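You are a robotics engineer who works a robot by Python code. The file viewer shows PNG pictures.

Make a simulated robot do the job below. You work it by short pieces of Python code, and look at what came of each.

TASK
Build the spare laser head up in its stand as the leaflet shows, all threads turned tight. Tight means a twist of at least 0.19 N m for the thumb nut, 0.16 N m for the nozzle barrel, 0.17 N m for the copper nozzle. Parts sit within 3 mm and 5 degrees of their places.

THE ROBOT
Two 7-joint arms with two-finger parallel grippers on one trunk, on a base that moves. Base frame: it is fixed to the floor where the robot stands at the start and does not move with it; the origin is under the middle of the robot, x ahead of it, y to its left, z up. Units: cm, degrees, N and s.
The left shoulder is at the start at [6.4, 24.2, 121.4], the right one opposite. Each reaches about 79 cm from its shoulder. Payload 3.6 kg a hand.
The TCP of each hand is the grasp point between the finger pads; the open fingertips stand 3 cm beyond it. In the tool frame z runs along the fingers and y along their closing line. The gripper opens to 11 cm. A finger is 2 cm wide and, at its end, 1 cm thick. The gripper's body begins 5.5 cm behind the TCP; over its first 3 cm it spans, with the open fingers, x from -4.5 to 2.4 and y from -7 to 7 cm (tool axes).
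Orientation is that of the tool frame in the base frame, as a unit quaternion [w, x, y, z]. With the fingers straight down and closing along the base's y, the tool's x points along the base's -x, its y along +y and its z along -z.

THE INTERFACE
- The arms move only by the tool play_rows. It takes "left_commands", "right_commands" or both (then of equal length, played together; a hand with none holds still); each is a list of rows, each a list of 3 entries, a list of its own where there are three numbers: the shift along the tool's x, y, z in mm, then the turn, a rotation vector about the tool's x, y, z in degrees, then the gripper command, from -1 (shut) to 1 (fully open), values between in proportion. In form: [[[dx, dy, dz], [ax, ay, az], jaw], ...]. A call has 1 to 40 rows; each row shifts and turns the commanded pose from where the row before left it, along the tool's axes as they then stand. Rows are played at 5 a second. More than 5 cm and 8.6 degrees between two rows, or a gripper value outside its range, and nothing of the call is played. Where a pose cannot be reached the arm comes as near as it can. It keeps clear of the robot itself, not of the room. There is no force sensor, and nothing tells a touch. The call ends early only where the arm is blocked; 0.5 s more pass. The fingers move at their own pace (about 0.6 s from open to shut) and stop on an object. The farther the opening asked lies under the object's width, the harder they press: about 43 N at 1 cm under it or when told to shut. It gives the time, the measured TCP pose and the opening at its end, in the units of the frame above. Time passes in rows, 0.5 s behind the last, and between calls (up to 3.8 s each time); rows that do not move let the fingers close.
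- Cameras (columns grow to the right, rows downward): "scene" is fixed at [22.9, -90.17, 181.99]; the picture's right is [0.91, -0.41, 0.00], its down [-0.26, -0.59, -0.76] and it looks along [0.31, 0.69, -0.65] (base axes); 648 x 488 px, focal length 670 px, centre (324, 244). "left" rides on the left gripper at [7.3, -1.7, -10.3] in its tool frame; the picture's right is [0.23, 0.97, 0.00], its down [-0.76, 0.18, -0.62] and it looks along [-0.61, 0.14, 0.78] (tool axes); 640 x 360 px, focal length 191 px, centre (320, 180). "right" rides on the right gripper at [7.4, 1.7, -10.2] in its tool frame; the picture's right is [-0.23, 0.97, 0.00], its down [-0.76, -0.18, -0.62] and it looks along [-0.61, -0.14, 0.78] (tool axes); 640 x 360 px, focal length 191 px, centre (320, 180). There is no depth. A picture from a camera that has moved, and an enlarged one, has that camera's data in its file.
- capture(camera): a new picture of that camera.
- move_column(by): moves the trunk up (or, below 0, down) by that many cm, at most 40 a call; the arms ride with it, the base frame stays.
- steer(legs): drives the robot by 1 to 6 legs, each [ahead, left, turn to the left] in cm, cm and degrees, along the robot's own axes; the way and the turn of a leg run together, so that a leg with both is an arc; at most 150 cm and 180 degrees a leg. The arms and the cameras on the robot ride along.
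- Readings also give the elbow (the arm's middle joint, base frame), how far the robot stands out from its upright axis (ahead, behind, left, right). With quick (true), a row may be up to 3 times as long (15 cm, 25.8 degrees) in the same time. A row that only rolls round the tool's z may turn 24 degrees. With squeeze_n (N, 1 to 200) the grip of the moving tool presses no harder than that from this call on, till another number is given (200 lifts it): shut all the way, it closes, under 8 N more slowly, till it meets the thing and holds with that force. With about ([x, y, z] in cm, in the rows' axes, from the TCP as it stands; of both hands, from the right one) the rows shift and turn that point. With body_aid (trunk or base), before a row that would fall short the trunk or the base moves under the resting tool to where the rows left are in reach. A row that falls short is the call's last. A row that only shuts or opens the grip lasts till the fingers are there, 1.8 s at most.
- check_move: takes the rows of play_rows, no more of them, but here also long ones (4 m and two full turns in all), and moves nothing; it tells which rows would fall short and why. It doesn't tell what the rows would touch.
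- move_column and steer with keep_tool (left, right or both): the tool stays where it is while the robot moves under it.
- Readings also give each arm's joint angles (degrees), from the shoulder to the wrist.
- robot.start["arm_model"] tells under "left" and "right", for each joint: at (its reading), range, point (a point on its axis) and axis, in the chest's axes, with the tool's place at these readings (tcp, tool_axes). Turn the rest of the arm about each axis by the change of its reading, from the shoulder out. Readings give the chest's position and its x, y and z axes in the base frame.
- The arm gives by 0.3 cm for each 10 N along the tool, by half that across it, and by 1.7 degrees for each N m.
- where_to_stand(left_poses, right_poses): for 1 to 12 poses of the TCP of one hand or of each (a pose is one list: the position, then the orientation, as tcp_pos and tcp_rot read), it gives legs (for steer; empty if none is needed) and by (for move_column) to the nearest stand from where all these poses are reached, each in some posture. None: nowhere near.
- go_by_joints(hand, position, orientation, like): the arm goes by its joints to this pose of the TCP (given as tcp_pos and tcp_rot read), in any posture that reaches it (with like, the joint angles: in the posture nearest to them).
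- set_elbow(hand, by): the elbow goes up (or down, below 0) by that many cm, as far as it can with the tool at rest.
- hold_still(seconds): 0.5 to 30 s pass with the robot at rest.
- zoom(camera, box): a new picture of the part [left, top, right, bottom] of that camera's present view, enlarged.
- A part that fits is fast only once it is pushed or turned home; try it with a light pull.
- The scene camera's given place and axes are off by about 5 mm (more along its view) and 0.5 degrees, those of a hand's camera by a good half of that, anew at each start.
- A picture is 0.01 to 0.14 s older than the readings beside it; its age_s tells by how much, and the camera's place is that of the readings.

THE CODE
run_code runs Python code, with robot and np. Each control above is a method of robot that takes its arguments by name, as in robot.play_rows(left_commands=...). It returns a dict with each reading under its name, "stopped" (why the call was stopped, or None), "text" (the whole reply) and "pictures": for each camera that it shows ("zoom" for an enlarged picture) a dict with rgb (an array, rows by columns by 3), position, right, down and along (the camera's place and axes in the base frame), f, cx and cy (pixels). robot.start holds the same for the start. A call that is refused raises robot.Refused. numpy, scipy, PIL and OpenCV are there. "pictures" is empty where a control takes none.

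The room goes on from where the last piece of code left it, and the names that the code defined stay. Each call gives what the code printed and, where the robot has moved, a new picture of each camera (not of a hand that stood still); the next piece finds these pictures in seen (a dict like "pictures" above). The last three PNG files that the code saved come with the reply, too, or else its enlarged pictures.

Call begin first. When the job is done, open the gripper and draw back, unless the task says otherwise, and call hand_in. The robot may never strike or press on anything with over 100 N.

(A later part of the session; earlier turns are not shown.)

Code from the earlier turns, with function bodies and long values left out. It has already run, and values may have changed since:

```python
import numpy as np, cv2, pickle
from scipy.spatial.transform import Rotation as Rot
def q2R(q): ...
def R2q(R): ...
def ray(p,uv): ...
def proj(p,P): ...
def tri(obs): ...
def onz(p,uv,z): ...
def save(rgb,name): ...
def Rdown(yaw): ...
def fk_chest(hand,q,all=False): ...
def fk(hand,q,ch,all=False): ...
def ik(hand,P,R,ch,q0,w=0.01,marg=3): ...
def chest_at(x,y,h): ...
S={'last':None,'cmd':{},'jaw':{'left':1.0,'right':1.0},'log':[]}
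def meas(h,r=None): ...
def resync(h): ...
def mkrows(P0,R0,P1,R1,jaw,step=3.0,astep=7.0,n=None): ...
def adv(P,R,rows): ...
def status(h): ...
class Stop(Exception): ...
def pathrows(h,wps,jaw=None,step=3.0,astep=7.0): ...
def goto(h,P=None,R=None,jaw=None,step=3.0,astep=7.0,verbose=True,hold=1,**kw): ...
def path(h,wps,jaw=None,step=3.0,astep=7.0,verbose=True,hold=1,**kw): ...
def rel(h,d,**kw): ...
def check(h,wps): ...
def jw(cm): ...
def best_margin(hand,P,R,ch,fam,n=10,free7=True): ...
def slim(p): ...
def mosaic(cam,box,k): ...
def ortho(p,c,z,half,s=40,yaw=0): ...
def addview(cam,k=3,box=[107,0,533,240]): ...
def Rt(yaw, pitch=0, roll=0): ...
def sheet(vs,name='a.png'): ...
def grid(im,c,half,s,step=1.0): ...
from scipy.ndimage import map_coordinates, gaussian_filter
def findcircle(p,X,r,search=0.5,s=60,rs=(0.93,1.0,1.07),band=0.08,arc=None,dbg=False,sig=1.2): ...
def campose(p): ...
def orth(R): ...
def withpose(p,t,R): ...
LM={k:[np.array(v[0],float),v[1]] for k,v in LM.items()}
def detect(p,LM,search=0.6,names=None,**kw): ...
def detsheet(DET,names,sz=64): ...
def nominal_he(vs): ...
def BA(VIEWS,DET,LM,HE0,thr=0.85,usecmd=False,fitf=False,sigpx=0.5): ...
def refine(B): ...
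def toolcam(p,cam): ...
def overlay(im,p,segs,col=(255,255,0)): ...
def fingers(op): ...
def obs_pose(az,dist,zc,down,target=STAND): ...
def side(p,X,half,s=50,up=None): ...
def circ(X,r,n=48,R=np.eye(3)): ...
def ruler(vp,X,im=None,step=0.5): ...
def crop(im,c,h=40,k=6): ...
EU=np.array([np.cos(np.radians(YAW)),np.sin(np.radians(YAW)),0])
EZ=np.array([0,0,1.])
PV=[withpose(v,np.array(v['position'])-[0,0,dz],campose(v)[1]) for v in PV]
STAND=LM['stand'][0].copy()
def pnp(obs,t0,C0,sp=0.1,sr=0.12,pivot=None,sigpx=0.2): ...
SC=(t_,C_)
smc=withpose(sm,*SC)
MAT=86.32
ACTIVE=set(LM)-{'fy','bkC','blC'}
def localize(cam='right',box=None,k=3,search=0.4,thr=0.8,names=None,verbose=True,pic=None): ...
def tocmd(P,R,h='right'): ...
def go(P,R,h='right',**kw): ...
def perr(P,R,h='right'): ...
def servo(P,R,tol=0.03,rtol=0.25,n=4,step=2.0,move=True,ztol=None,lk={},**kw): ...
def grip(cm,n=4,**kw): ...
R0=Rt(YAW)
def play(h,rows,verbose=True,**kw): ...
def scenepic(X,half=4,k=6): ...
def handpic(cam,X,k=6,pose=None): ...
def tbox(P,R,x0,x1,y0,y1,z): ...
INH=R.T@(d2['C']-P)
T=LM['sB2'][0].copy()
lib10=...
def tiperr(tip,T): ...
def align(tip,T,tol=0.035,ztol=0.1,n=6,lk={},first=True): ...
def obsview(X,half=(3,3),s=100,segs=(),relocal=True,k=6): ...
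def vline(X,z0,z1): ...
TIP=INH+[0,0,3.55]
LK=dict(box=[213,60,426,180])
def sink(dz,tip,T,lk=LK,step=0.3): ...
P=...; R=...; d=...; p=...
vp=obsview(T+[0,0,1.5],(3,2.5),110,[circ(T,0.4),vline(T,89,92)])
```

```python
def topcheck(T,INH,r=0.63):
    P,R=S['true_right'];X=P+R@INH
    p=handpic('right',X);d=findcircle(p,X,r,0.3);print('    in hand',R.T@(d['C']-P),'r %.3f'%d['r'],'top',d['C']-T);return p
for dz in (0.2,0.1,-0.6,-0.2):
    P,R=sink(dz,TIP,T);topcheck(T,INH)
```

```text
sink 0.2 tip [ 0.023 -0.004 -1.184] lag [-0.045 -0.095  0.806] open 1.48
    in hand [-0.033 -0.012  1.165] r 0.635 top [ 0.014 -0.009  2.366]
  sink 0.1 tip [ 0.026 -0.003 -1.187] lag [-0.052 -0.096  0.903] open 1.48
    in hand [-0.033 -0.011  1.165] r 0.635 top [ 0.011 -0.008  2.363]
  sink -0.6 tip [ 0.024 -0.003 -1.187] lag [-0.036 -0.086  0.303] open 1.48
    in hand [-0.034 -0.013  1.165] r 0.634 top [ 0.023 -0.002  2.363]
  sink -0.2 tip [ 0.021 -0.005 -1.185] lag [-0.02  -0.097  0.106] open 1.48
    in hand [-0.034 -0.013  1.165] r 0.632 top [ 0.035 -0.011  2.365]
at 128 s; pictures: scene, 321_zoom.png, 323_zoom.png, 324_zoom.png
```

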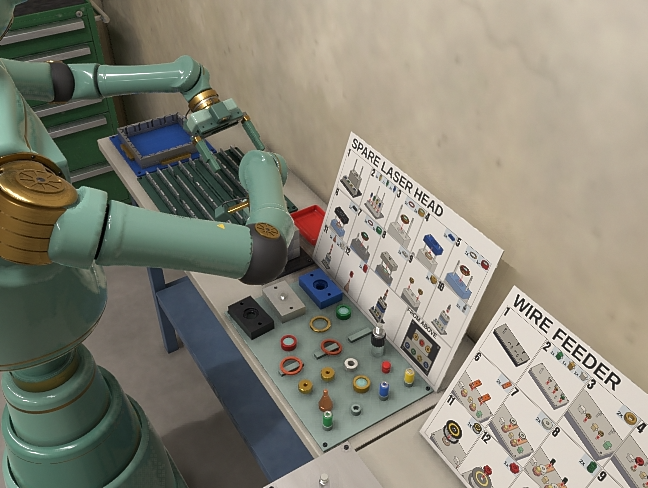

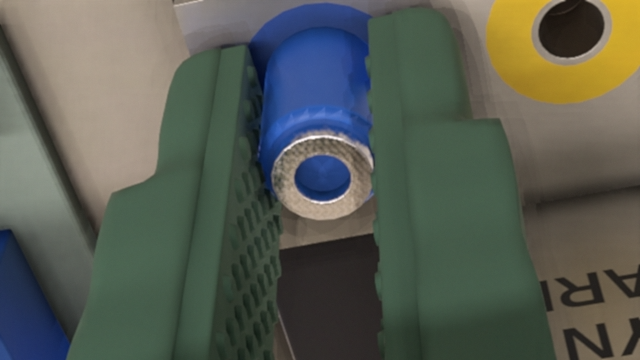

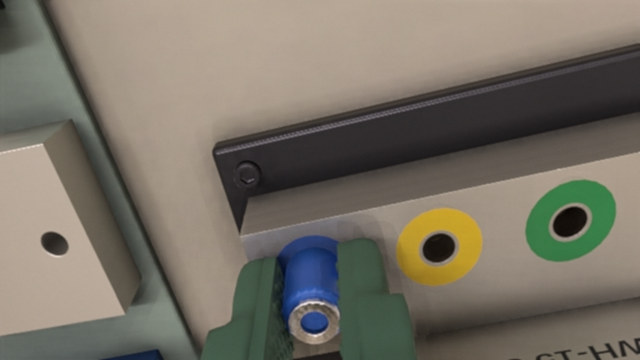

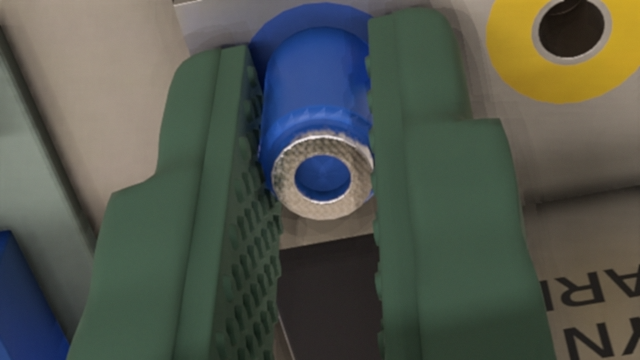

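```python
rel('right',[0,0,-0.1],verbose=False);grip(2.6,4);rel('right',[0,0,4],step=1.0);rel('right',[-1.5,0,4.5],hold=2)
P,R=localize()
LM['t_B2']=[T+[0,0,2.365],0.632];d=findcircle(S['pic_right'],*LM['t_B2'],0.3);print(d['C']-T,d['r'],d['inl'])
# leaflet plane by photo-consistency
O=np.array([66.5,-10,MAT])
def leaf(p,u0,lean,yaw=0,s=12):
    a=np.radians(lean);eu=Rot.from_euler('z',yaw,degrees=True).apply(EU);ev=np.cross(EZ,eu)
    up=EZ*np.cos(a)+eu*np.sin(a);V=np.arange(4,-18,-1/s);H=np.arange(10,2.5,-1/s)
    Pp=O+u0*eu+V[None,:,None]*ev+H[:,None,None]*up
    uv=(proj(p,Pp)-.5).astype(np.float32);g=cv2.cvtColor(p['rgb'],cv2.COLOR_RGB2GRAY)
    return cv2.remap(g,uv[...,0],uv[...,1],cv2.INTER_LINEAR).astype(float)
def hp(a): return gaussian_filter(a,1)-gaussian_filter(a,6)
best=[]
for u0 in np.arange(-1,3,0.2):
    for lean in np.arange(8,28,2):
        a=hp(leaf(smc,u0,lean));b=hp(leaf(PV[7],u0,lean));best.append(((a*b).sum()/np.sqrt((a*a).sum()*(b*b).sum()),u0,lean))
print(sorted(best)[-4:]);_,u0,lean=max(best)
save(np.vstack([leaf(smc,u0,lean,s=30),leaf(PV[7],u0,lean,s=30)]),'a.png')
for k in('fy','glens','blC'): print(k,(O-LM[k][0])@EU+u0)
```

```text
right t=129.8 pos=[55.19  9.32 92.78] d=[ 0.037 -0.108  0.2  ] drot=[0.09 0.35 0.35] open=2.58 q=[68, 21, -85, 85, 97, -100, 96]
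right t=131.2 pos=[55.13  9.35 96.79] d=[-0.023 -0.078  0.21 ] drot=[0.09 0.35 0.35] open=2.58 q=[72, 23, -85, 89, 103, -104, 100]
right t=132.0 pos=[ 53.66   9.39 101.37] d=[ 0.007 -0.038  0.29 ] drot=[0.21 0.24 0.35] open=2.58 q=[78, 24, -86, 96, 110, -108, 107]
 loc right [ 53.656   9.294 101.281] sd [0.011 0.009 0.007] vs read [-0.   -0.1  -0.09] n 11 e med 0.08 max 0.12 rlens
[ 0.021 -0.006  2.365] 0.6337541382689553 1.0
[(np.float64(0.7300306552032707), np.float64(1.1999999999999993), np.int64(18)), (np.float64(0.8001792957129025), np.float64(0.9999999999999996), np.int64(20)), (np.float64(0.8447434565773694), np.float64(1.5999999999999996), np.int64(16)), (np.float64(0.8470165127225286), np.float64(1.3999999999999995), np.int64(18))]
fy 3.225058972674329
glens 3.5843742676749466
blC 4.087989925442061
at 132 s; pictures: scene, right, a.png
```

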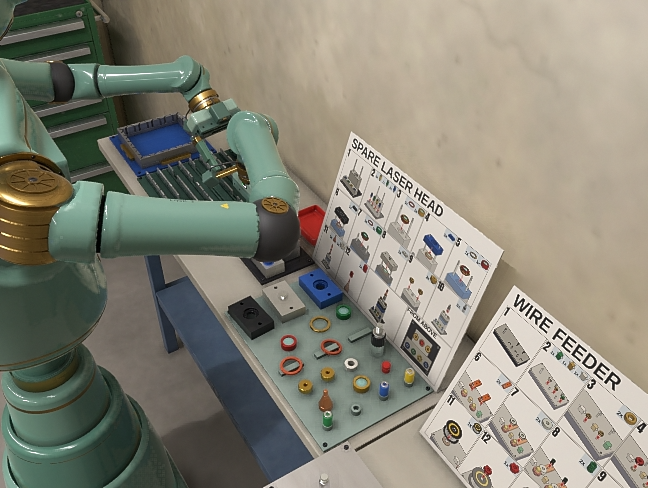

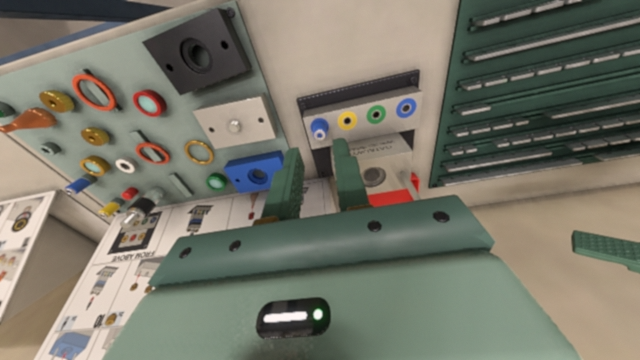

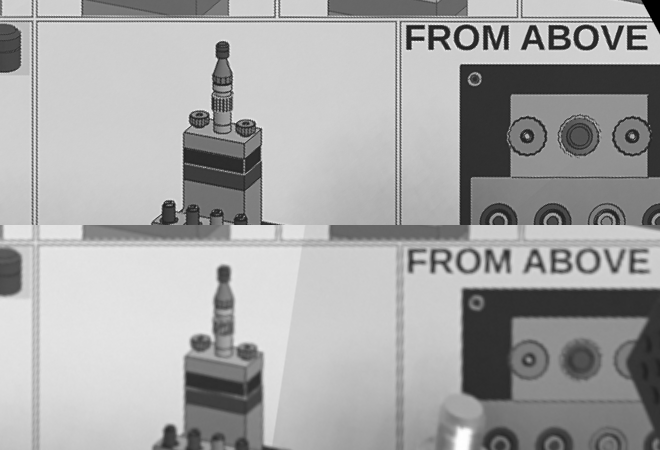

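```python
LM['t_B2'][0]=d['C'];ACTIVE.add('t_B2');ACTIVE.discard('sB2')
TCP0=np.zeros(3)
def pick_fitting(name,X):
    X=np.array(X,float)
    path('right',[(S['cmd']['right'][0]*[1,1,0]+[0,0,101],R0),([min(X[0],58),X[1],101],R0),([X[0],X[1],98],R0),([X[0],X[1],95],R0)],jaw=jw(3.0),hold=3)
    P,R=localize();d=findcircle(handpic('right',X),X,0.63,0.5);print('found',d['C'],d['r'],d['inl']);assert d['inl']>0.6
    X=d['C'];ACTIVE.discard(name)
    align(TCP0,[X[0],X[1],94.0],tol=0.1,first=False)
    rel('right',[0,0,-2.8],step=1,hold=3,verbose=False)
    align(TCP0,[X[0],X[1],91.2],tol=0.05,n=4)
    grip(None,6,squeeze_n=30);P,R=localize()
    d=findcircle(handpic('right',X),X,0.63,0.3);INH=R.T@(d['C']-P);print('in hand',INH,d['inl'])
    rel('right',[0,0,2.4],step=0.6,hold=0,verbose=False);rel('right',[0,0,2],hold=2)
    P,R=localize();p=topcheck(X,INH);save(p['rgb'],'a.png')
    d=findcircle(p,P+R@INH,0.63,0.3)
    return R.T@(d['C']-P)
INH=pick_fitting('fy',[67.4,-28.35,90.01])
```

```text
right t=136.8 pos=[ 67.41 -28.58  95.11] d=[ 0.01 -0.23  0.11] drot=[0.09 0.35 0.35] open=2.97 q=[66, 52, -71, 58, 106, -94, 34]
 loc right [ 67.405 -28.644  95.045] sd [0.01  0.01  0.024] vs read [-0.   -0.06 -0.07] n 2 e med 0.04 max 0.04 fb2
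found [ 67.394 -28.368  90.01 ] 0.6321916026435515 0.8611111111111112
  tip err [ 0.011 -0.276  1.045]
  tip err [ 0.053  0.154 -0.016]
  tip err [-0.03   0.018 -0.006]
 loc right [ 67.404 -28.374  91.237] sd [0.005 0.006 0.02 ] vs read [ 0.09 -0.1   0.06] n 2 e med 0.03 max 0.03 fb2
  tip err [ 0.01  -0.006  0.037]
right t=142.5 pos=[ 67.38 -28.29  91.25] d=[ 0.044 -0.062  0.079] drot=[-0.02  0.23  0.23] open=1.45 q=[63, 48, -70, 52, 103, -89, 30]
 loc right [ 67.43  -28.306  91.263] sd [0.005 0.006 0.02 ] vs read [ 0.05 -0.02  0.01] n 2 e med 0.03 max 0.03 fb2
in hand [ 0.031 -0.025  1.253] 0.8333333333333334
right t=144.7 pos=[ 67.41 -28.14  95.51] d=[ 0.074  0.088 -0.061] drot=[-0.03  0.46  0.24] open=1.45 q=[66, 52, -70, 59, 106, -96, 36]
 loc right [ 67.469 -28.231  95.473] sd [0.01  0.011 0.024] vs read [ 0.06 -0.09 -0.04] n 2 e med 0.02 max 0.03 cer
    in hand [ 0.032 -0.019  1.253] r 0.631 top [0.036 0.112 4.209]
at 145 s; pictures: scene, right, a.png
```

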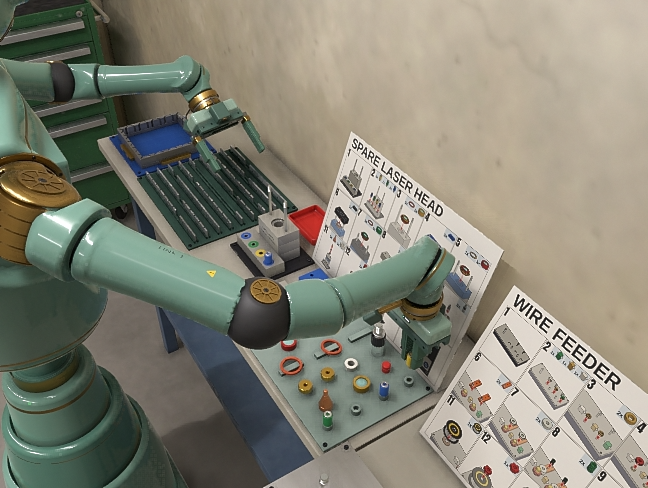

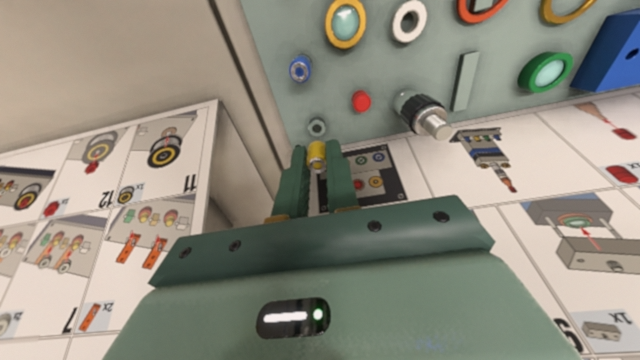

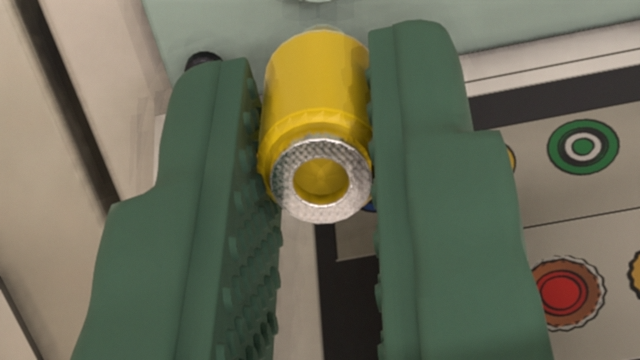

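```python
def hover_fitting(sock,INH):
    T=LM[sock][0].copy();TIP=INH+[0,0,3.5];c=S['cmd']['right'][0]
    path('right',[([min(c[0],64),c[1],100.5],R0),([min(c[0],56),c[1]+2,101],R0),([T[0]-1.2,T[1],101],R0),([T[0],T[1],95.5],R0)],hold=3)
    align(TIP,T+[0,0,0.45],lk=LKW)
    vp=obsview(T+[0,0,1.5],(3,2.5),110,[circ(T,0.4),vline(T,89,92)])
    save(vp['im'],'a.png');save(handpic('right',T+[0,0,1])['rgb'],'b.png')
    return T,TIP
LKW=dict(box=[107,60,533,180])
T,TIP=hover_fitting('sY',INH)
```

```text
right t=149.5 pos=[54.62 12.61 95.63] d=[-0.04  -0.107  0.13 ] drot=[0.34 0.14 0.24] open=1.45 q=[71, 17, -86, 84, 101, -103, 101]
 loc right [54.553 12.703 95.722] sd [0.01  0.006 0.009] vs read [-0.07  0.09  0.09] n 6 e med 0.05 max 0.17 t_B2
  tip err [-0.148 -0.014  1.264]
  tip err [-0.107  0.068 -0.018]
  tip err [ 0.038 -0.035 -0.022]
  tip err [ 0.033 -0.029 -0.022]
  tip err [-0.017  0.025 -0.079]
 loc left [ 56.309  32.189 103.341] sd [0.02  0.03  0.025] vs read [-0.11 -0.    0.01] n 5 e med 0.05 max 0.08 sY
at 153 s; pictures: scene, right, a.png, b.png
```

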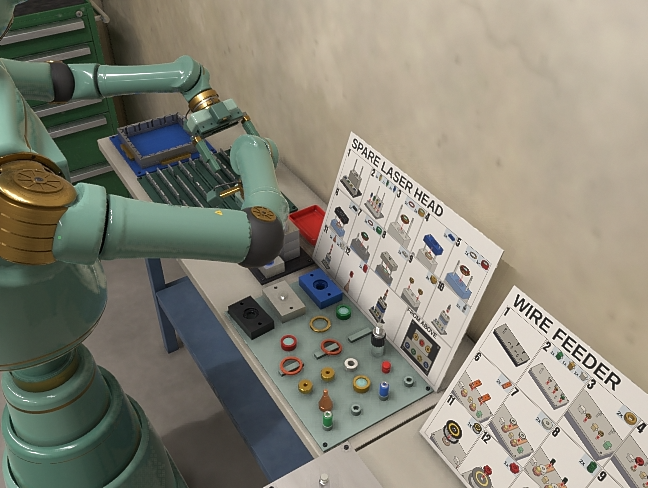

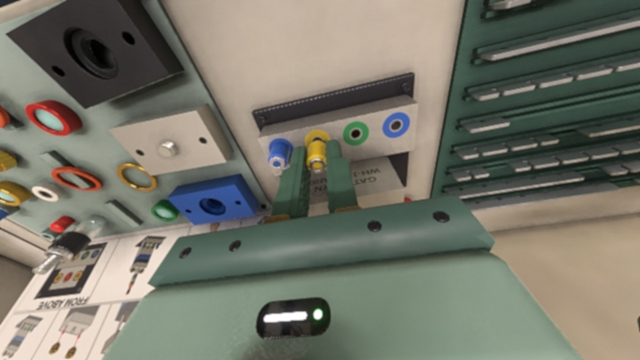

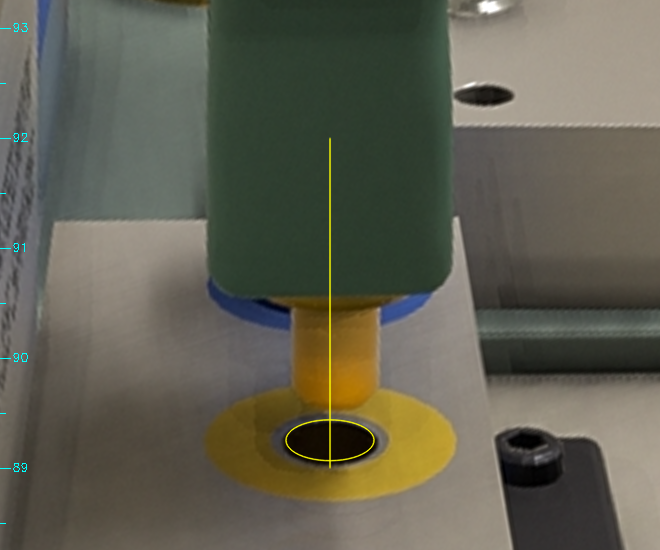

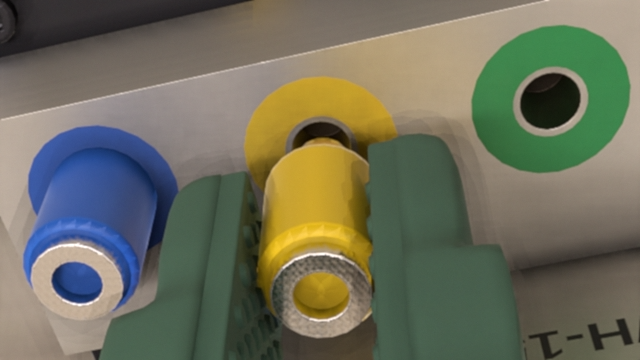

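```python
TIP=TIP+[0.04,0,0]
align(TIP,T+[0,0,0.3],lk=LKW,tol=0.03,ztol=0.15,first=False)
def press_fitting(T,TIP,INH,name,sock):
    lag0=(S['true_right'][0]-S['cmd']['right'][0])[2]
    P,R=sink(round(tiperr(TIP,T)[2]+0.3,2),TIP,T,lk=LKW)
    lag=(P-S['cmd']['right'][0])[2]-lag0
    if lag>0.2: print('not entered');return False
    for dz in (0.6,0.5,0.25,0.2):
        P,R=sink(dz,TIP,T,lk=LKW)
        if (P-S['cmd']['right'][0])[2]-lag0>0.6: break
    topcheck(T,INH)
    lag=(P-S['cmd']['right'][0])[2]-lag0
    P,R=sink(-round(lag+0.2,2),TIP,T,lk=LKW);topcheck(T,INH)
    if (P+R@INH-T)[2]>2.45: print('not home');return False
    rel('right',[0,0,-0.2],verbose=False);grip(2.4,4);rel('right',[0,0,4],step=1.0,verbose=False);rel('right',[-1.5,0,4.5],hold=2)
    ACTIVE.discard(sock);localize()
    LM[name]=[T+[0,0,2.365],0.632];d=findcircle(S['pic_right'],*LM[name],0.3);print('top',d['C']-T,d['r'],d['inl']);LM[name][0]=d['C'];ACTIVE.add(name)
    save(handpic('right',LM['sY'][0]+[0,1.7,1.5],k=4)['rgb'],'a.png')
    return True
print(press_fitting(T,TIP,INH,'t_Y','sY'))
```

```text
tip err [-0.057  0.02   0.072]
  tip err [-0.017  0.039  0.018]
  tip err [ 0.03  -0.024  0.007]
  tip err [-0.013  0.035 -0.044]
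  tip err [-0.006 -0.045  0.007]
  tip err [-0.01  -0.04   0.006]
  sink 0.61 tip [ 0.009 -0.011 -0.258] lag [-0.147  0.029  0.137] open 1.45
  sink 0.6 tip [ 0.005 -0.013 -0.649] lag [-0.142  0.019  0.346] open 1.45
  sink 0.5 tip [ 0.004 -0.011 -1.029] lag [-0.159  0.027  0.466] open 1.45
  sink 0.25 tip [ 0.005 -0.009 -1.158] lag [-0.158  0.033  0.587] open 1.45
  sink 0.2 tip [ 0.007 -0.008 -1.158] lag [-0.165  0.034  0.788] open 1.45
    in hand [ 0.024 -0.023  1.253] r 0.636 top [ 0.057 -0.018  2.342]
  sink -0.9 tip [ 0.003 -0.011 -1.152] lag [-0.15   0.026 -0.107] open 1.45
    in hand [ 0.024 -0.02   1.253] r 0.635 top [ 0.066 -0.022  2.348]
right t=166.1 pos=[54.8  12.48 92.9 ] d=[-0.102 -0.206  0.137] drot=[0.33 0.25 0.24] open=2.37 q=[68, 16, -86, 80, 98, -100, 98]
right t=168.2 pos=[ 53.34  12.46 101.33] d=[-0.062 -0.226  0.067] drot=[0.34 0.14 0.24] open=2.37 q=[78, 19, -85, 92, 110, -109, 109]
 loc right [ 53.354  12.619 101.39 ] sd [0.011 0.008 0.01 ] vs read [0.01 0.16 0.06] n 11 e med 0.11 max 0.37 brass
top [ 0.044 -0.024  2.365] 0.6457008302708541 0.75
True
at 168 s; pictures: scene, right, a.png
```

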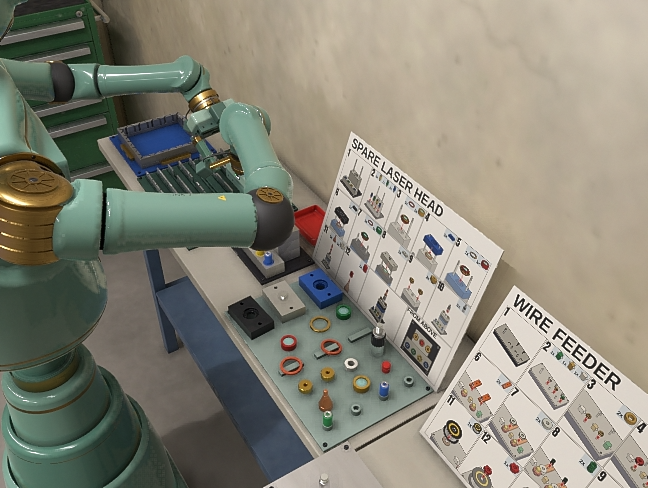

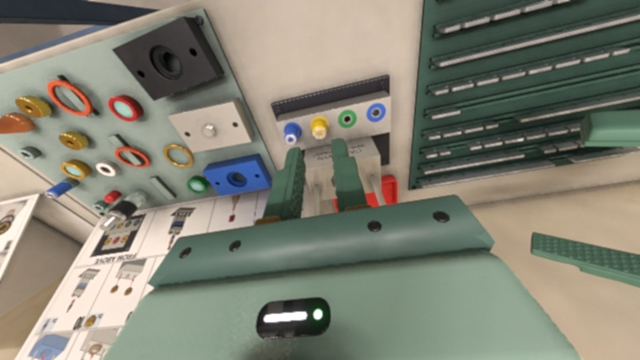

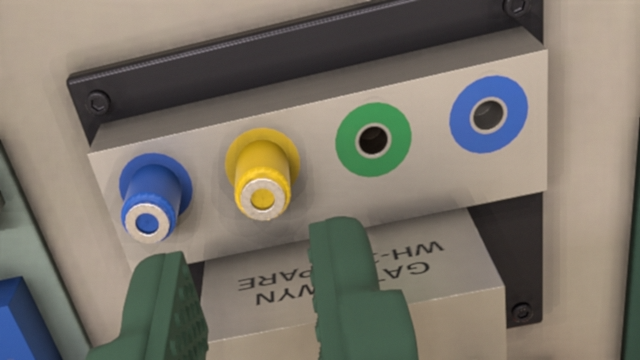

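```python
ACTIVE.discard('t_Y')
INH=pick_fitting('fg',LM['fg'][0])
T,TIP=hover_fitting('sG',INH)
```

```text
right t=172.5 pos=[ 50.38 -30.76  94.92] d=[-0.083 -0.037 -0.08 ] drot=[0.33 0.25 0.24] open=2.95 q=[56, 83, -78, 105, 102, -78, 47]
 loc right [ 50.403 -30.903  94.852] sd [0.012 0.009 0.019] vs read [ 0.02 -0.14 -0.07] n 5 e med 0.27 max 0.38 nut2
found [ 50.469 -30.725  89.983] 0.6283644838728398 1.0
  tip err [-0.066 -0.178  0.852]
  tip err [-0.015 -0.006  0.024]
 loc right [ 50.427 -30.769  91.294] sd [0.016 0.011 0.023] vs read [-0.07 -0.07 -0.15] n 3 e med 0.16 max 0.27 nut1
  tip err [-0.042 -0.044  0.094]
  tip err [0.082 0.05  0.082]
  tip err [0.075 0.035 0.082]
  tip err [0.072 0.066 0.009]
right t=179.4 pos=[ 50.39 -30.51  91.08] d=[-0.114  0.027 -0.105] drot=[ 0.24 -0.1   0.11] open=1.46 q=[53, 80, -80, 101, 96, -73, 46]
 loc right [ 50.47  -30.65   91.119] sd [0.017 0.011 0.023] vs read [ 0.08 -0.14  0.04] n 3 e med 0.38 max 0.39 nut1
in hand [ 0.059 -0.011  1.135] 0.8888888888888888
right t=181.4 pos=[ 50.38 -30.53  95.6 ] d=[-0.124  0.007  0.015] drot=[0.23 0.02 0.11] open=1.46 q=[56, 84, -77, 106, 102, -80, 48]
 loc right [ 50.414 -30.674  95.567] sd [0.013 0.009 0.022] vs read [ 0.03 -0.14 -0.03] n 6 e med 0.25 max 0.51 or1
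    in hand [ 0.06  -0.01   1.135] r 0.626 top [-0.111  0.038  4.449]
right t=186.0 pos=[54.17 16.1  95.72] d=[-0.02   0.003  0.22 ] drot=[0.09 0.35 0.23] open=1.46 q=[71, 11, -86, 78, 101, -103, 102]
 loc right [54.265 16.177 95.717] sd [0.011 0.006 0.014] vs read [ 0.09  0.08 -0.  ] n 5 e med 0.16 max 0.31 t_B2
  tip err [-0.013  0.07   1.378]
  tip err [-0.092 -0.05  -0.039]
  tip err [-0.082 -0.056 -0.032]
  tip err [-0.029 -0.03  -0.005]
 loc left [ 56.274  32.194 103.343] sd [0.021 0.03  0.026] vs read [ 0.03 -0.04 -0.05] n 4 e med 0.09 max 0.14 grL
at 189 s; pictures: scene, right, a.png, b.png
```

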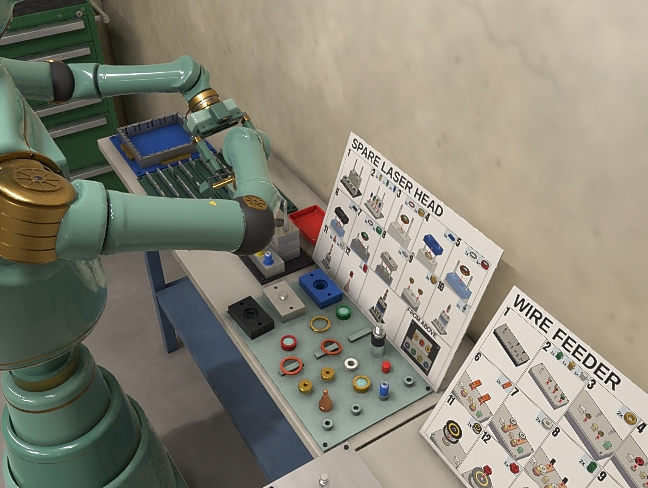

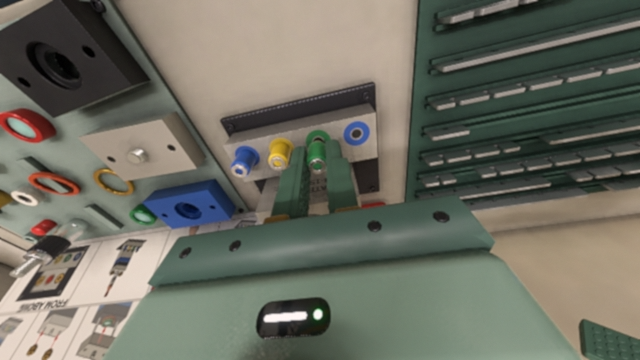

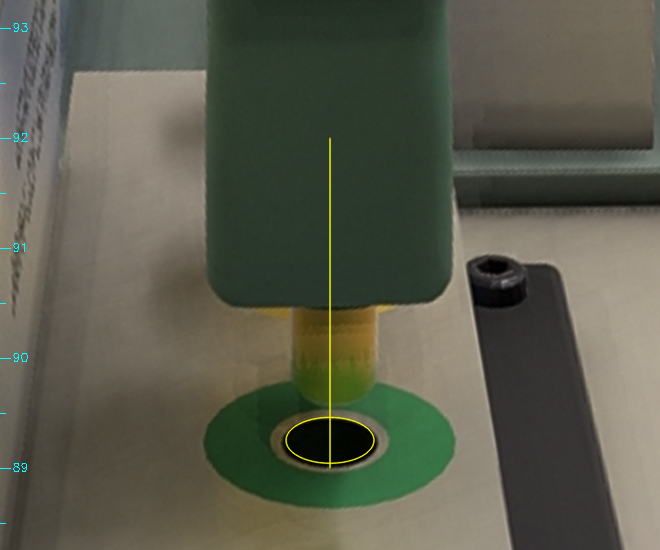

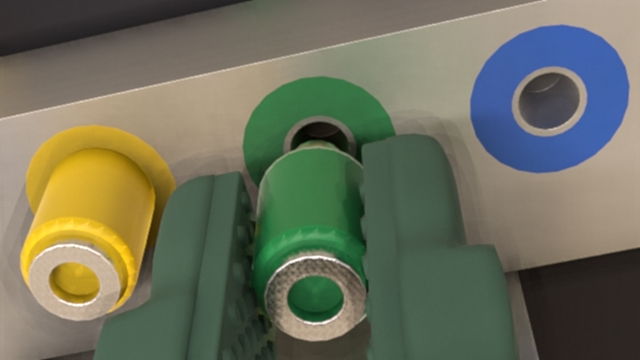

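```python
rel('right',[0.03,0.03,-0.1],verbose=False,hold=3);localize(**LKW);print(tiperr(TIP,T))
ok=press_fitting(T,TIP,INH,'t_G','sG');print(ok);assert ok
save(handpic('right',LM['sY'][0]+[0,1.7,1.5],k=4)['rgb'],'c.png')
INH=pick_fitting('fb2',LM['fb2'][0])
T,TIP=hover_fitting('sB1',INH)
```

```text
loc right [54.28  16.106 94.183] sd [0.01  0.008 0.014] vs read [-0.05  0.18  0.02] n 3 e med 0.26 max 0.44 t_B2
[ 0.002 -0.003  0.294]
  sink 0.59 tip [ 0.007 -0.005 -0.182] lag [-0.072 -0.047  0.22 ] open 1.46
  sink 0.6 tip [ 0.013 -0.    -0.552] lag [-0.083 -0.042  0.45 ] open 1.46
  sink 0.5 tip [ 0.006 -0.    -0.962] lag [-0.092 -0.044  0.54 ] open 1.46
  sink 0.25 tip [ 0.005  0.001 -1.095] lag [-0.093 -0.03   0.657] open 1.46
  sink 0.2 tip [ 0.005  0.001 -1.094] lag [-0.102 -0.038  0.858] open 1.46
    in hand [ 0.055 -0.013  1.135] r 0.627 top [ 0.019 -0.016  2.406]
  sink -0.95 tip [-0.002 -0.002 -1.083] lag [-0.09  -0.048 -0.081] open 1.46
    in hand [ 0.054 -0.013  1.135] r 0.626 top [ 0.027 -0.024  2.417]
right t=198.1 pos=[54.35 16.   92.88] d=[-0.016 -0.135  0.192] drot=[0.32 0.37 0.24] open=2.35 q=[68, 10, -86, 75, 97, -100, 98]
right t=200.3 pos=[ 52.81  15.98 100.95] d=[-0.056 -0.155 -0.238] drot=[0.32 0.37 0.24] open=2.35 q=[77, 13, -85, 87, 109, -110, 110]
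 loc right [ 52.806  16.021 101.087] sd [0.014 0.009 0.013] vs read [-0.    0.04  0.14] n 8 e med 0.08 max 0.20 t_B2
top [ 0.038 -0.022  2.365] 0.6356100784632214 1.0
True
right t=205.1 pos=[ 62.04 -29.28  94.95] d=[ 0.143 -0.15  -0.05 ] drot=[0.21 0.24 0.11] open=2.95 q=[61, 63, -71, 77, 106, -91, 41]
 loc right [ 62.043 -29.329  94.923] sd [0.014 0.01  0.02 ] vs read [ 0.   -0.05 -0.03] n 4 e med 0.30 max 1.57 nut2
found [ 61.903 -29.126  90.023] 0.6267447442267954 1.0
  tip err [ 0.14  -0.203  0.923]
  tip err [0.039 0.044 0.014]
 loc right [ 61.831 -29.148  91.291] sd [0.012 0.008 0.021] vs read [ 0.11 -0.07 -0.09] n 3 e med 0.15 max 1.54 nut2
  tip err [-0.072 -0.022  0.091]
  tip err [-0.022 -0.006 -0.089]
right t=210.2 pos=[ 61.81 -29.    91.28] d=[-0.02  -0.095  0.095] drot=[0.21 0.24 0.11] open=1.46 q=[58, 61, -72, 73, 103, -86, 38]
 loc right [ 61.887 -29.146  91.184] sd [0.01  0.008 0.018] vs read [ 0.08 -0.15 -0.1 ] n 3 e med 0.27 max 0.98 nut2
in hand [-0.05  -0.012  1.161] 0.8611111111111112
right t=212.2 pos=[ 61.84 -29.3   95.63] d=[ 0.01  -0.395  0.045] drot=[0.2  0.36 0.11] open=1.46 q=[61, 64, -71, 78, 106, -92, 42]
 loc right [ 61.906 -29.276  95.515] sd [0.016 0.014 0.028] vs read [ 0.07  0.02 -0.11] n 3 e med 0.08 max 1.32 nut2
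    in hand [-0.063 -0.022  1.161] r 0.623 top [ 0.062 -0.16   4.331]
right t=217.4 pos=[53.62 19.36 95.73] d=[-0.101 -0.117  0.23 ] drot=[0.2  0.36 0.11] open=1.46 q=[71, 5, -85, 73, 100, -104, 102]
 loc right [53.626 19.454 95.63 ] sd [0.02  0.009 0.03 ] vs read [ 0.01  0.09 -0.1 ] n 3 e med 0.14 max 0.57 t_B2
  tip err [-0.059 -0.024  1.265]
  tip err [ 0.008 -0.066  0.005]
  tip err [-0.015 -0.014 -0.046]
 loc left [ 56.309  32.203 103.351] sd [0.028 0.035 0.032] vs read [-0.05 -0.06 -0.03] n 2 e med 0.06 max 0.08 stand
at 220 s; pictures: scene, right, c.png, a.png, b.png
```

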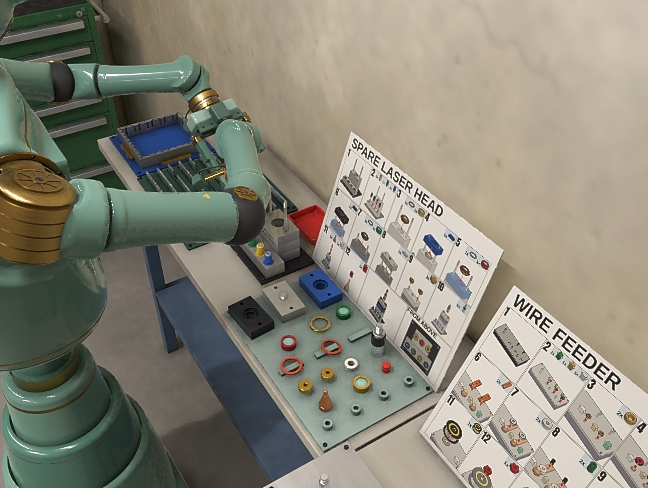

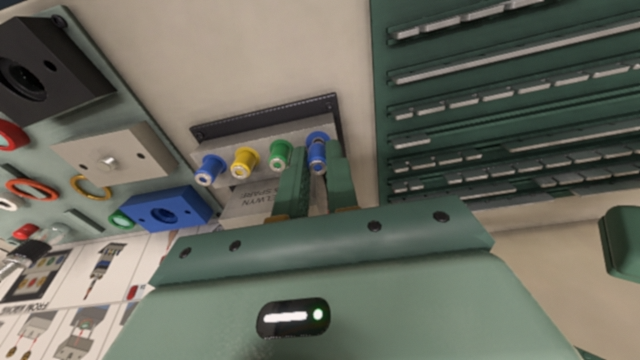

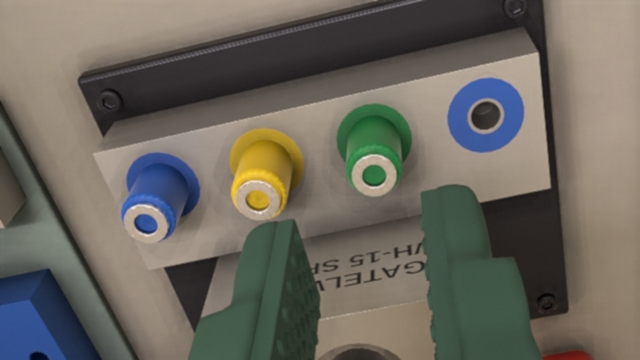

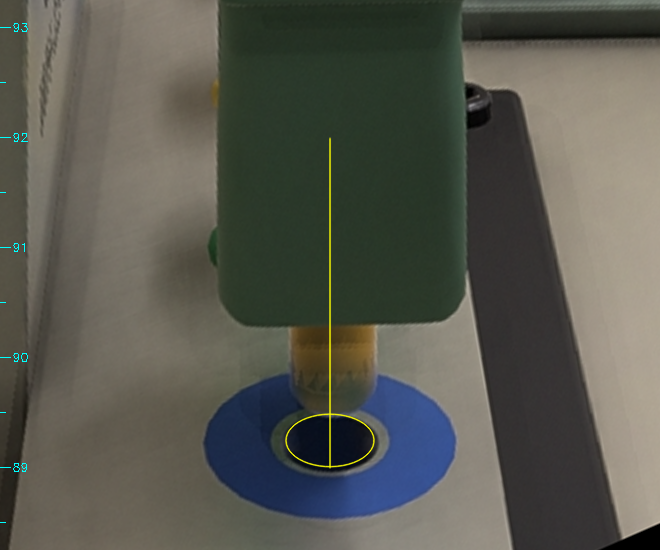

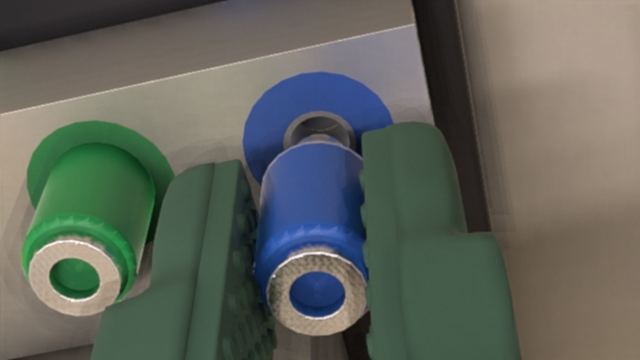

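```python
ok=press_fitting(T,TIP,INH,'t_B1','sB1');print(ok)
goto('right',[52,14.5,106.5],R0,jaw=jw(5),hold=3)
localize()
vp=obsview(LM['sY'][0]+[0,1.7,1.5],(3,4.5),80,[circ(LM[k][0]+[0,0,2.365],0.63) for k in('sB1','sG','sY','sB2')],k=5)
save(vp['im'],'b.png');save(S['pic_right']['rgb'],'c.png')
```

```text
sink 0.7 tip [-0.012 -0.01  -0.179] lag [-0.109 -0.102  0.206] open 1.46
  sink 0.6 tip [ 0.077 -0.052 -0.547] lag [-0.019 -0.142  0.438] open 1.46
  sink 0.5 tip [ 0.094 -0.141 -1.043] lag [-0.011 -0.247  0.442] open 1.46
  sink 0.25 tip [ 0.046 -0.008 -1.083] lag [-0.078 -0.107  0.652] open 1.46
  sink 0.2 tip [ 0.024 -0.02  -1.091] lag [-0.1   -0.119  0.844] open 1.46
    in hand [-0.062 -0.015  1.161] r 0.630 top [ 0.016 -0.029  2.409]
  sink -0.95 tip [ 0.039 -0.017 -1.09 ] lag [-0.076 -0.115 -0.105] open 1.46
    in hand [-0.062 -0.013  1.161] r 0.630 top [ 0.037 -0.024  2.41 ]
right t=228.0 pos=[53.69 19.41 92.94] d=[-0.081 -0.158  0.21 ] drot=[0.11 0.12 0.  ] open=2.38 q=[68, 4, -85, 70, 96, -101, 99]
right t=230.1 pos=[ 52.27  19.38 101.46] d=[-0.001 -0.188  0.23 ] drot=[0.11 0.12 0.  ] open=2.38 q=[78, 7, -85, 81, 109, -110, 111]
 loc right [ 52.31   19.514 101.45 ] sd [0.017 0.01  0.022] vs read [ 0.04  0.13 -0.01] n 6 e med 0.12 max 0.25 t_B2
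top [ 0.023 -0.021  2.365] 0.6327189782030214 1.0
True
right t=231.5 pos=[ 52.1   14.26 106.73] d=[ 0.1  -0.24  0.23] drot=[0.11 0.12 0.  ] open=4.96 q=[84, 17, -85, 94, 119, -114, 116]
 loc right [ 52.063  14.366 106.781] sd [0.017 0.015 0.016] vs read [-0.04  0.11  0.05] n 10 e med 0.10 max 0.14 blR
 loc left [ 56.319  32.301 103.32 ] sd [0.021 0.048 0.03 ] vs read [-0.08  0.09 -0.13] n 4 e med 0.23 max 0.84 stand
at 232 s; pictures: scene, right, a.png, b.png, c.png
```

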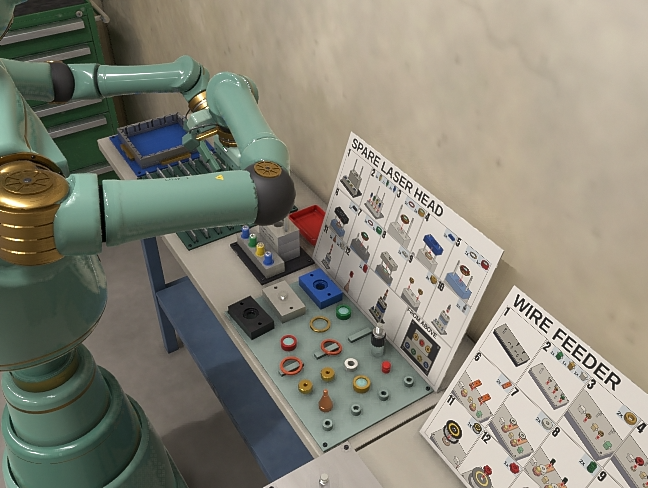

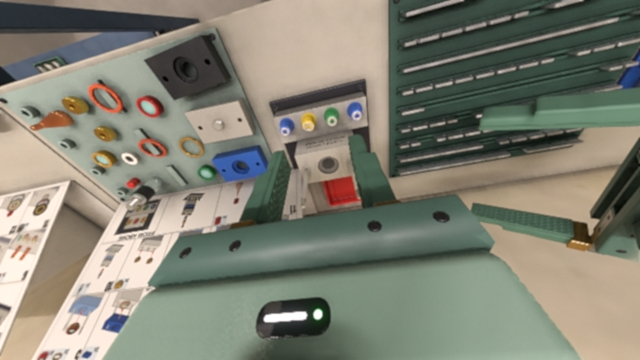

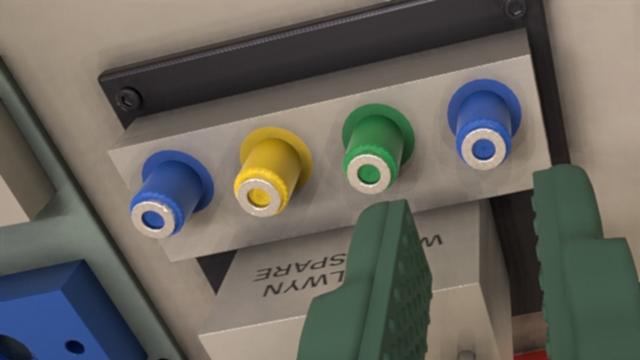

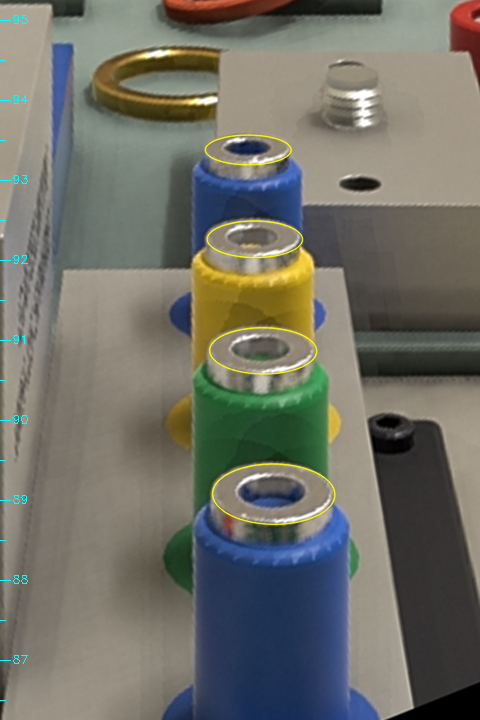

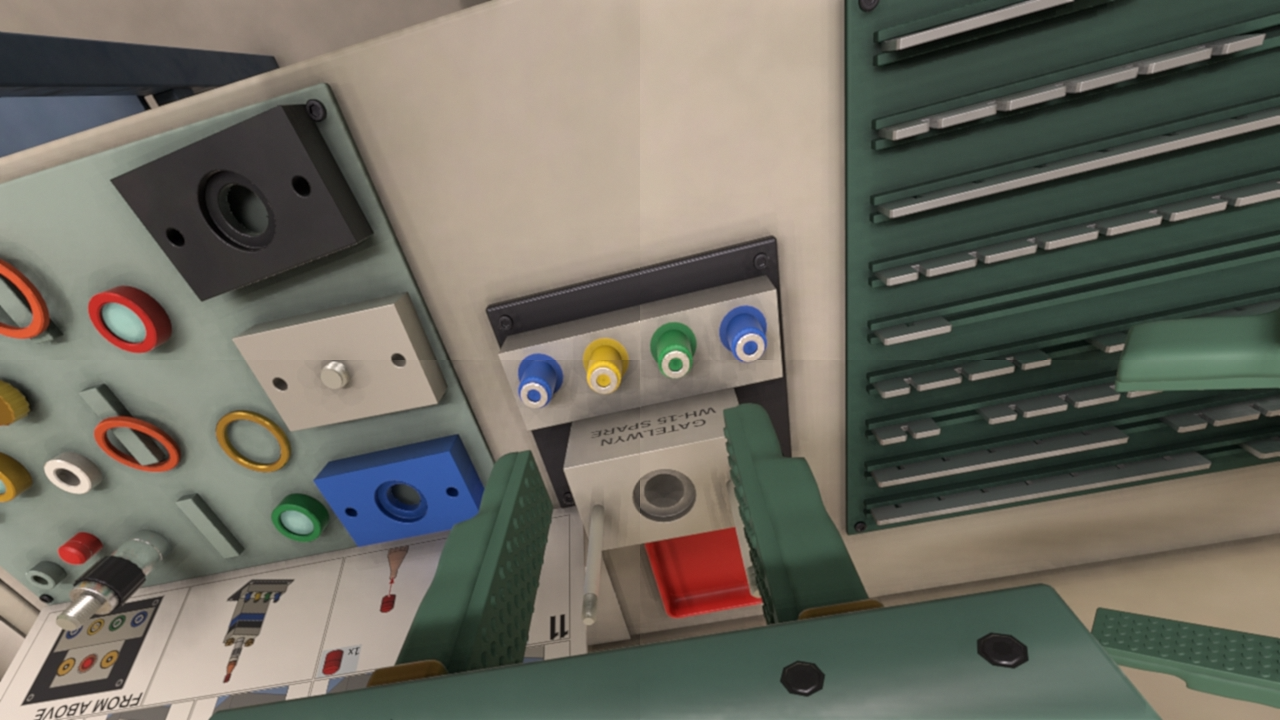

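```python
def multicircle(views,X,r,thr=0.75,search=0.35,**kw):
    X=np.array(X,float)
    for it in range(3):
        ob=[];rs=[]
        for v in views:
            d=findcircle(v,X,r,search if it==0 else 0.15,**kw)
            if d and d['inl']>=thr: ob.append((v,d['uv']));rs.append(d['r'])
        if len(ob)<2: return None
        X,e=tri(ob);keep=[o for o,x in zip(ob,e) if x<max(0.03,2.5*np.median(e))]
        X,e=tri(keep);r=float(np.median(rs))
    return X,r,len(keep),float(np.median(e))
for z in (93.4,93.7):
    print(multicircle([PV[i] for i in (13,14,15,16,17,18)],[*STAND[:2],z],0.98,thr=0.7))
ims=[]
for i in (20,21,23):
    vp=side(PV[i],STAND,(2.2,1.6),110);ims.append(ruler(vp,STAND,overlay(vp['rgb'],vp,[circ(STAND,1.543),circ(STAND-[0,0,.5],1.543)])))
vp=side(smc,STAND,(2.2,1.6),110);ims.append(overlay(vp['rgb'],vp,[circ(STAND,1.543),circ(STAND-[0,0,.5],1.543)]))
save(np.vstack([np.hstack(ims[:2]),np.hstack(ims[2:])]),'a.png')
# collars as new landmarks, leaning ring from the side
X=np.array([58.2,-15.3,87.2])
vp=side(smc,X,(3,3),90);im1=ruler(vp,X)
p=handpic('left',X);vp=side(p,X,(3,3),90);im2=ruler(vp,X)
save(np.hstack([im1,im2]),'b.png')
```

```text
(array([59.797, 15.151, 93.539]), 0.9846222175972619, 6, 0.004106919950093672)
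(array([59.797, 15.151, 93.539]), 0.9846412173223242, 6, 0.0040961330910211915)
at 232 s; pictures: a.png, b.png
```

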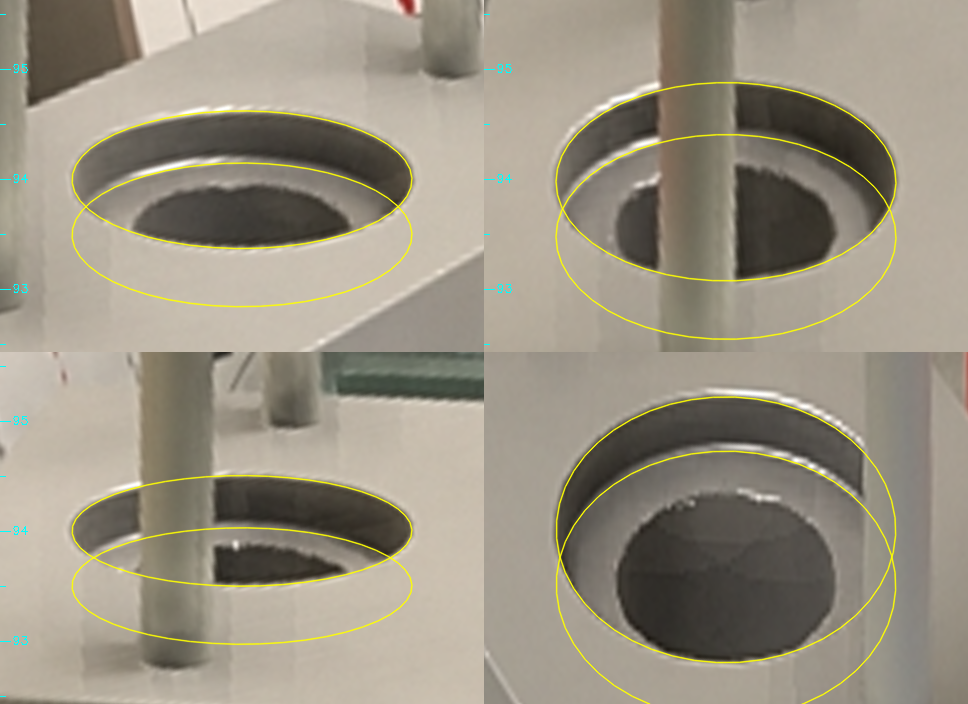

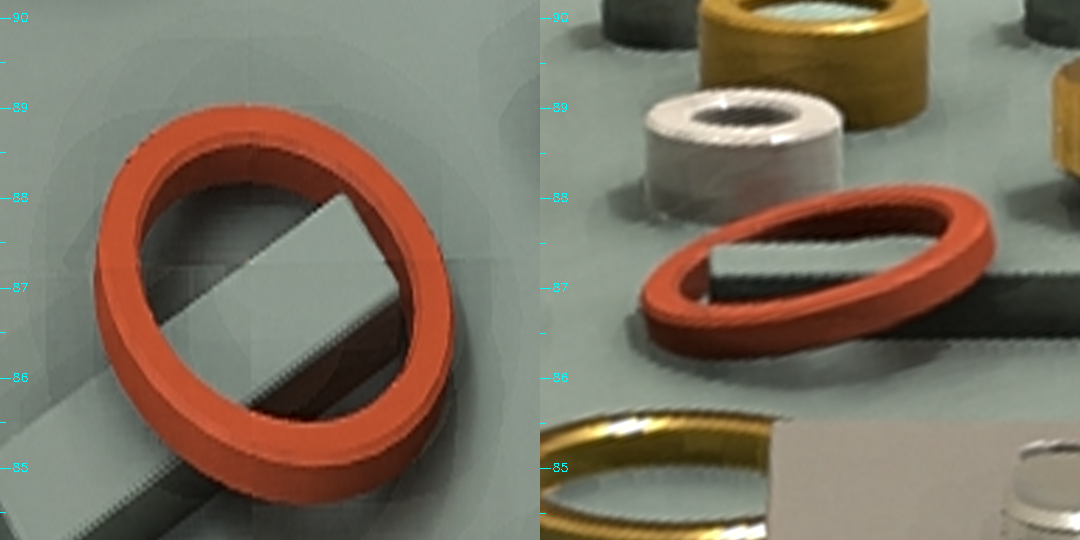

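```python
for k in('t_B1','t_G','t_B2'):
    LM[k][0]=LM['s'+k[2:]][0]+[0.01,-0.008,2.37]
LM['t_Y'][0]=LM['sY'][0]+[0.01,-0.008,2.37]
X=LM['ylens'][0].copy()
path('right',[([54,-10,105],R0),([57,-25,101],R0)],jaw=jw(4.0),hold=3)
localize();va=S['pic_right']
goto('right',[X[0],X[1],94.5],R0,hold=3);localize();vb=S['pic_right']
sm2=mosaic('scene',[300,340,408,430],6);sm2=withpose(sm2,*SC)
for k,src in(('c_g','fg'),('c_b1','fb1'),('c_b2','fb2'),('c_y',None)):
    X0=np.r_[(LM[src][0] if src else np.array([67.39,-28.37]))[:2],87.47]
    o=multicircle([va,vb,sm2,S['pic_right']],X0,0.46,thr=0.6);print(k,o,X0)
    if o: LM[k]=[o[0],o[1]]
save(vb['rgb'],'a.png')
```

```text
right t=235.2 pos=[ 57.02 -25.41 101.  ] d=[ 0.02 -0.41 -0.  ] drot=[0.22 0.13 0.  ] open=3.96 q=[65, 72, -71, 99, 110, -99, 59]
 loc right [ 56.957 -25.362 101.035] sd [0.014 0.012 0.016] vs read [-0.06  0.05  0.04] n 9 e med 0.19 max 0.50 nut2
right t=236.6 pos=[ 59.4  -25.81  94.46] d=[ 0.017 -0.283 -0.04 ] drot=[0.22 0.13 0.11] open=3.96 q=[59, 65, -72, 87, 103, -90, 50]
 loc right [ 59.466 -25.849  94.441] sd [0.013 0.008 0.02 ] vs read [ 0.07 -0.04 -0.02] n 5 e med 0.20 max 1.20 nut2
tile mismatch -0.09999999999999432 -0.6000000000000227
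c_g (array([ 50.457, -30.713,  87.494]), 0.4547811325502451, 4, 0.0038874070089572523) [ 50.463 -30.723  87.47 ]
c_b1 (array([ 56.128, -29.92 ,  87.496]), 0.4585254657878862, 4, 0.0010298040660103214) [ 56.127 -29.927  87.47 ]
c_b2 (array([ 61.901, -29.119,  87.498]), 0.4576055385334309, 2, 0.004144006070313599) [ 61.897 -29.13   87.47 ]
c_y (array([ 67.356, -28.357,  87.536]), 0.4401303574945856, 3, 0.0003476516554968174) [ 67.39 -28.37  87.47]
at 237 s; pictures: scene, right, a.png
```

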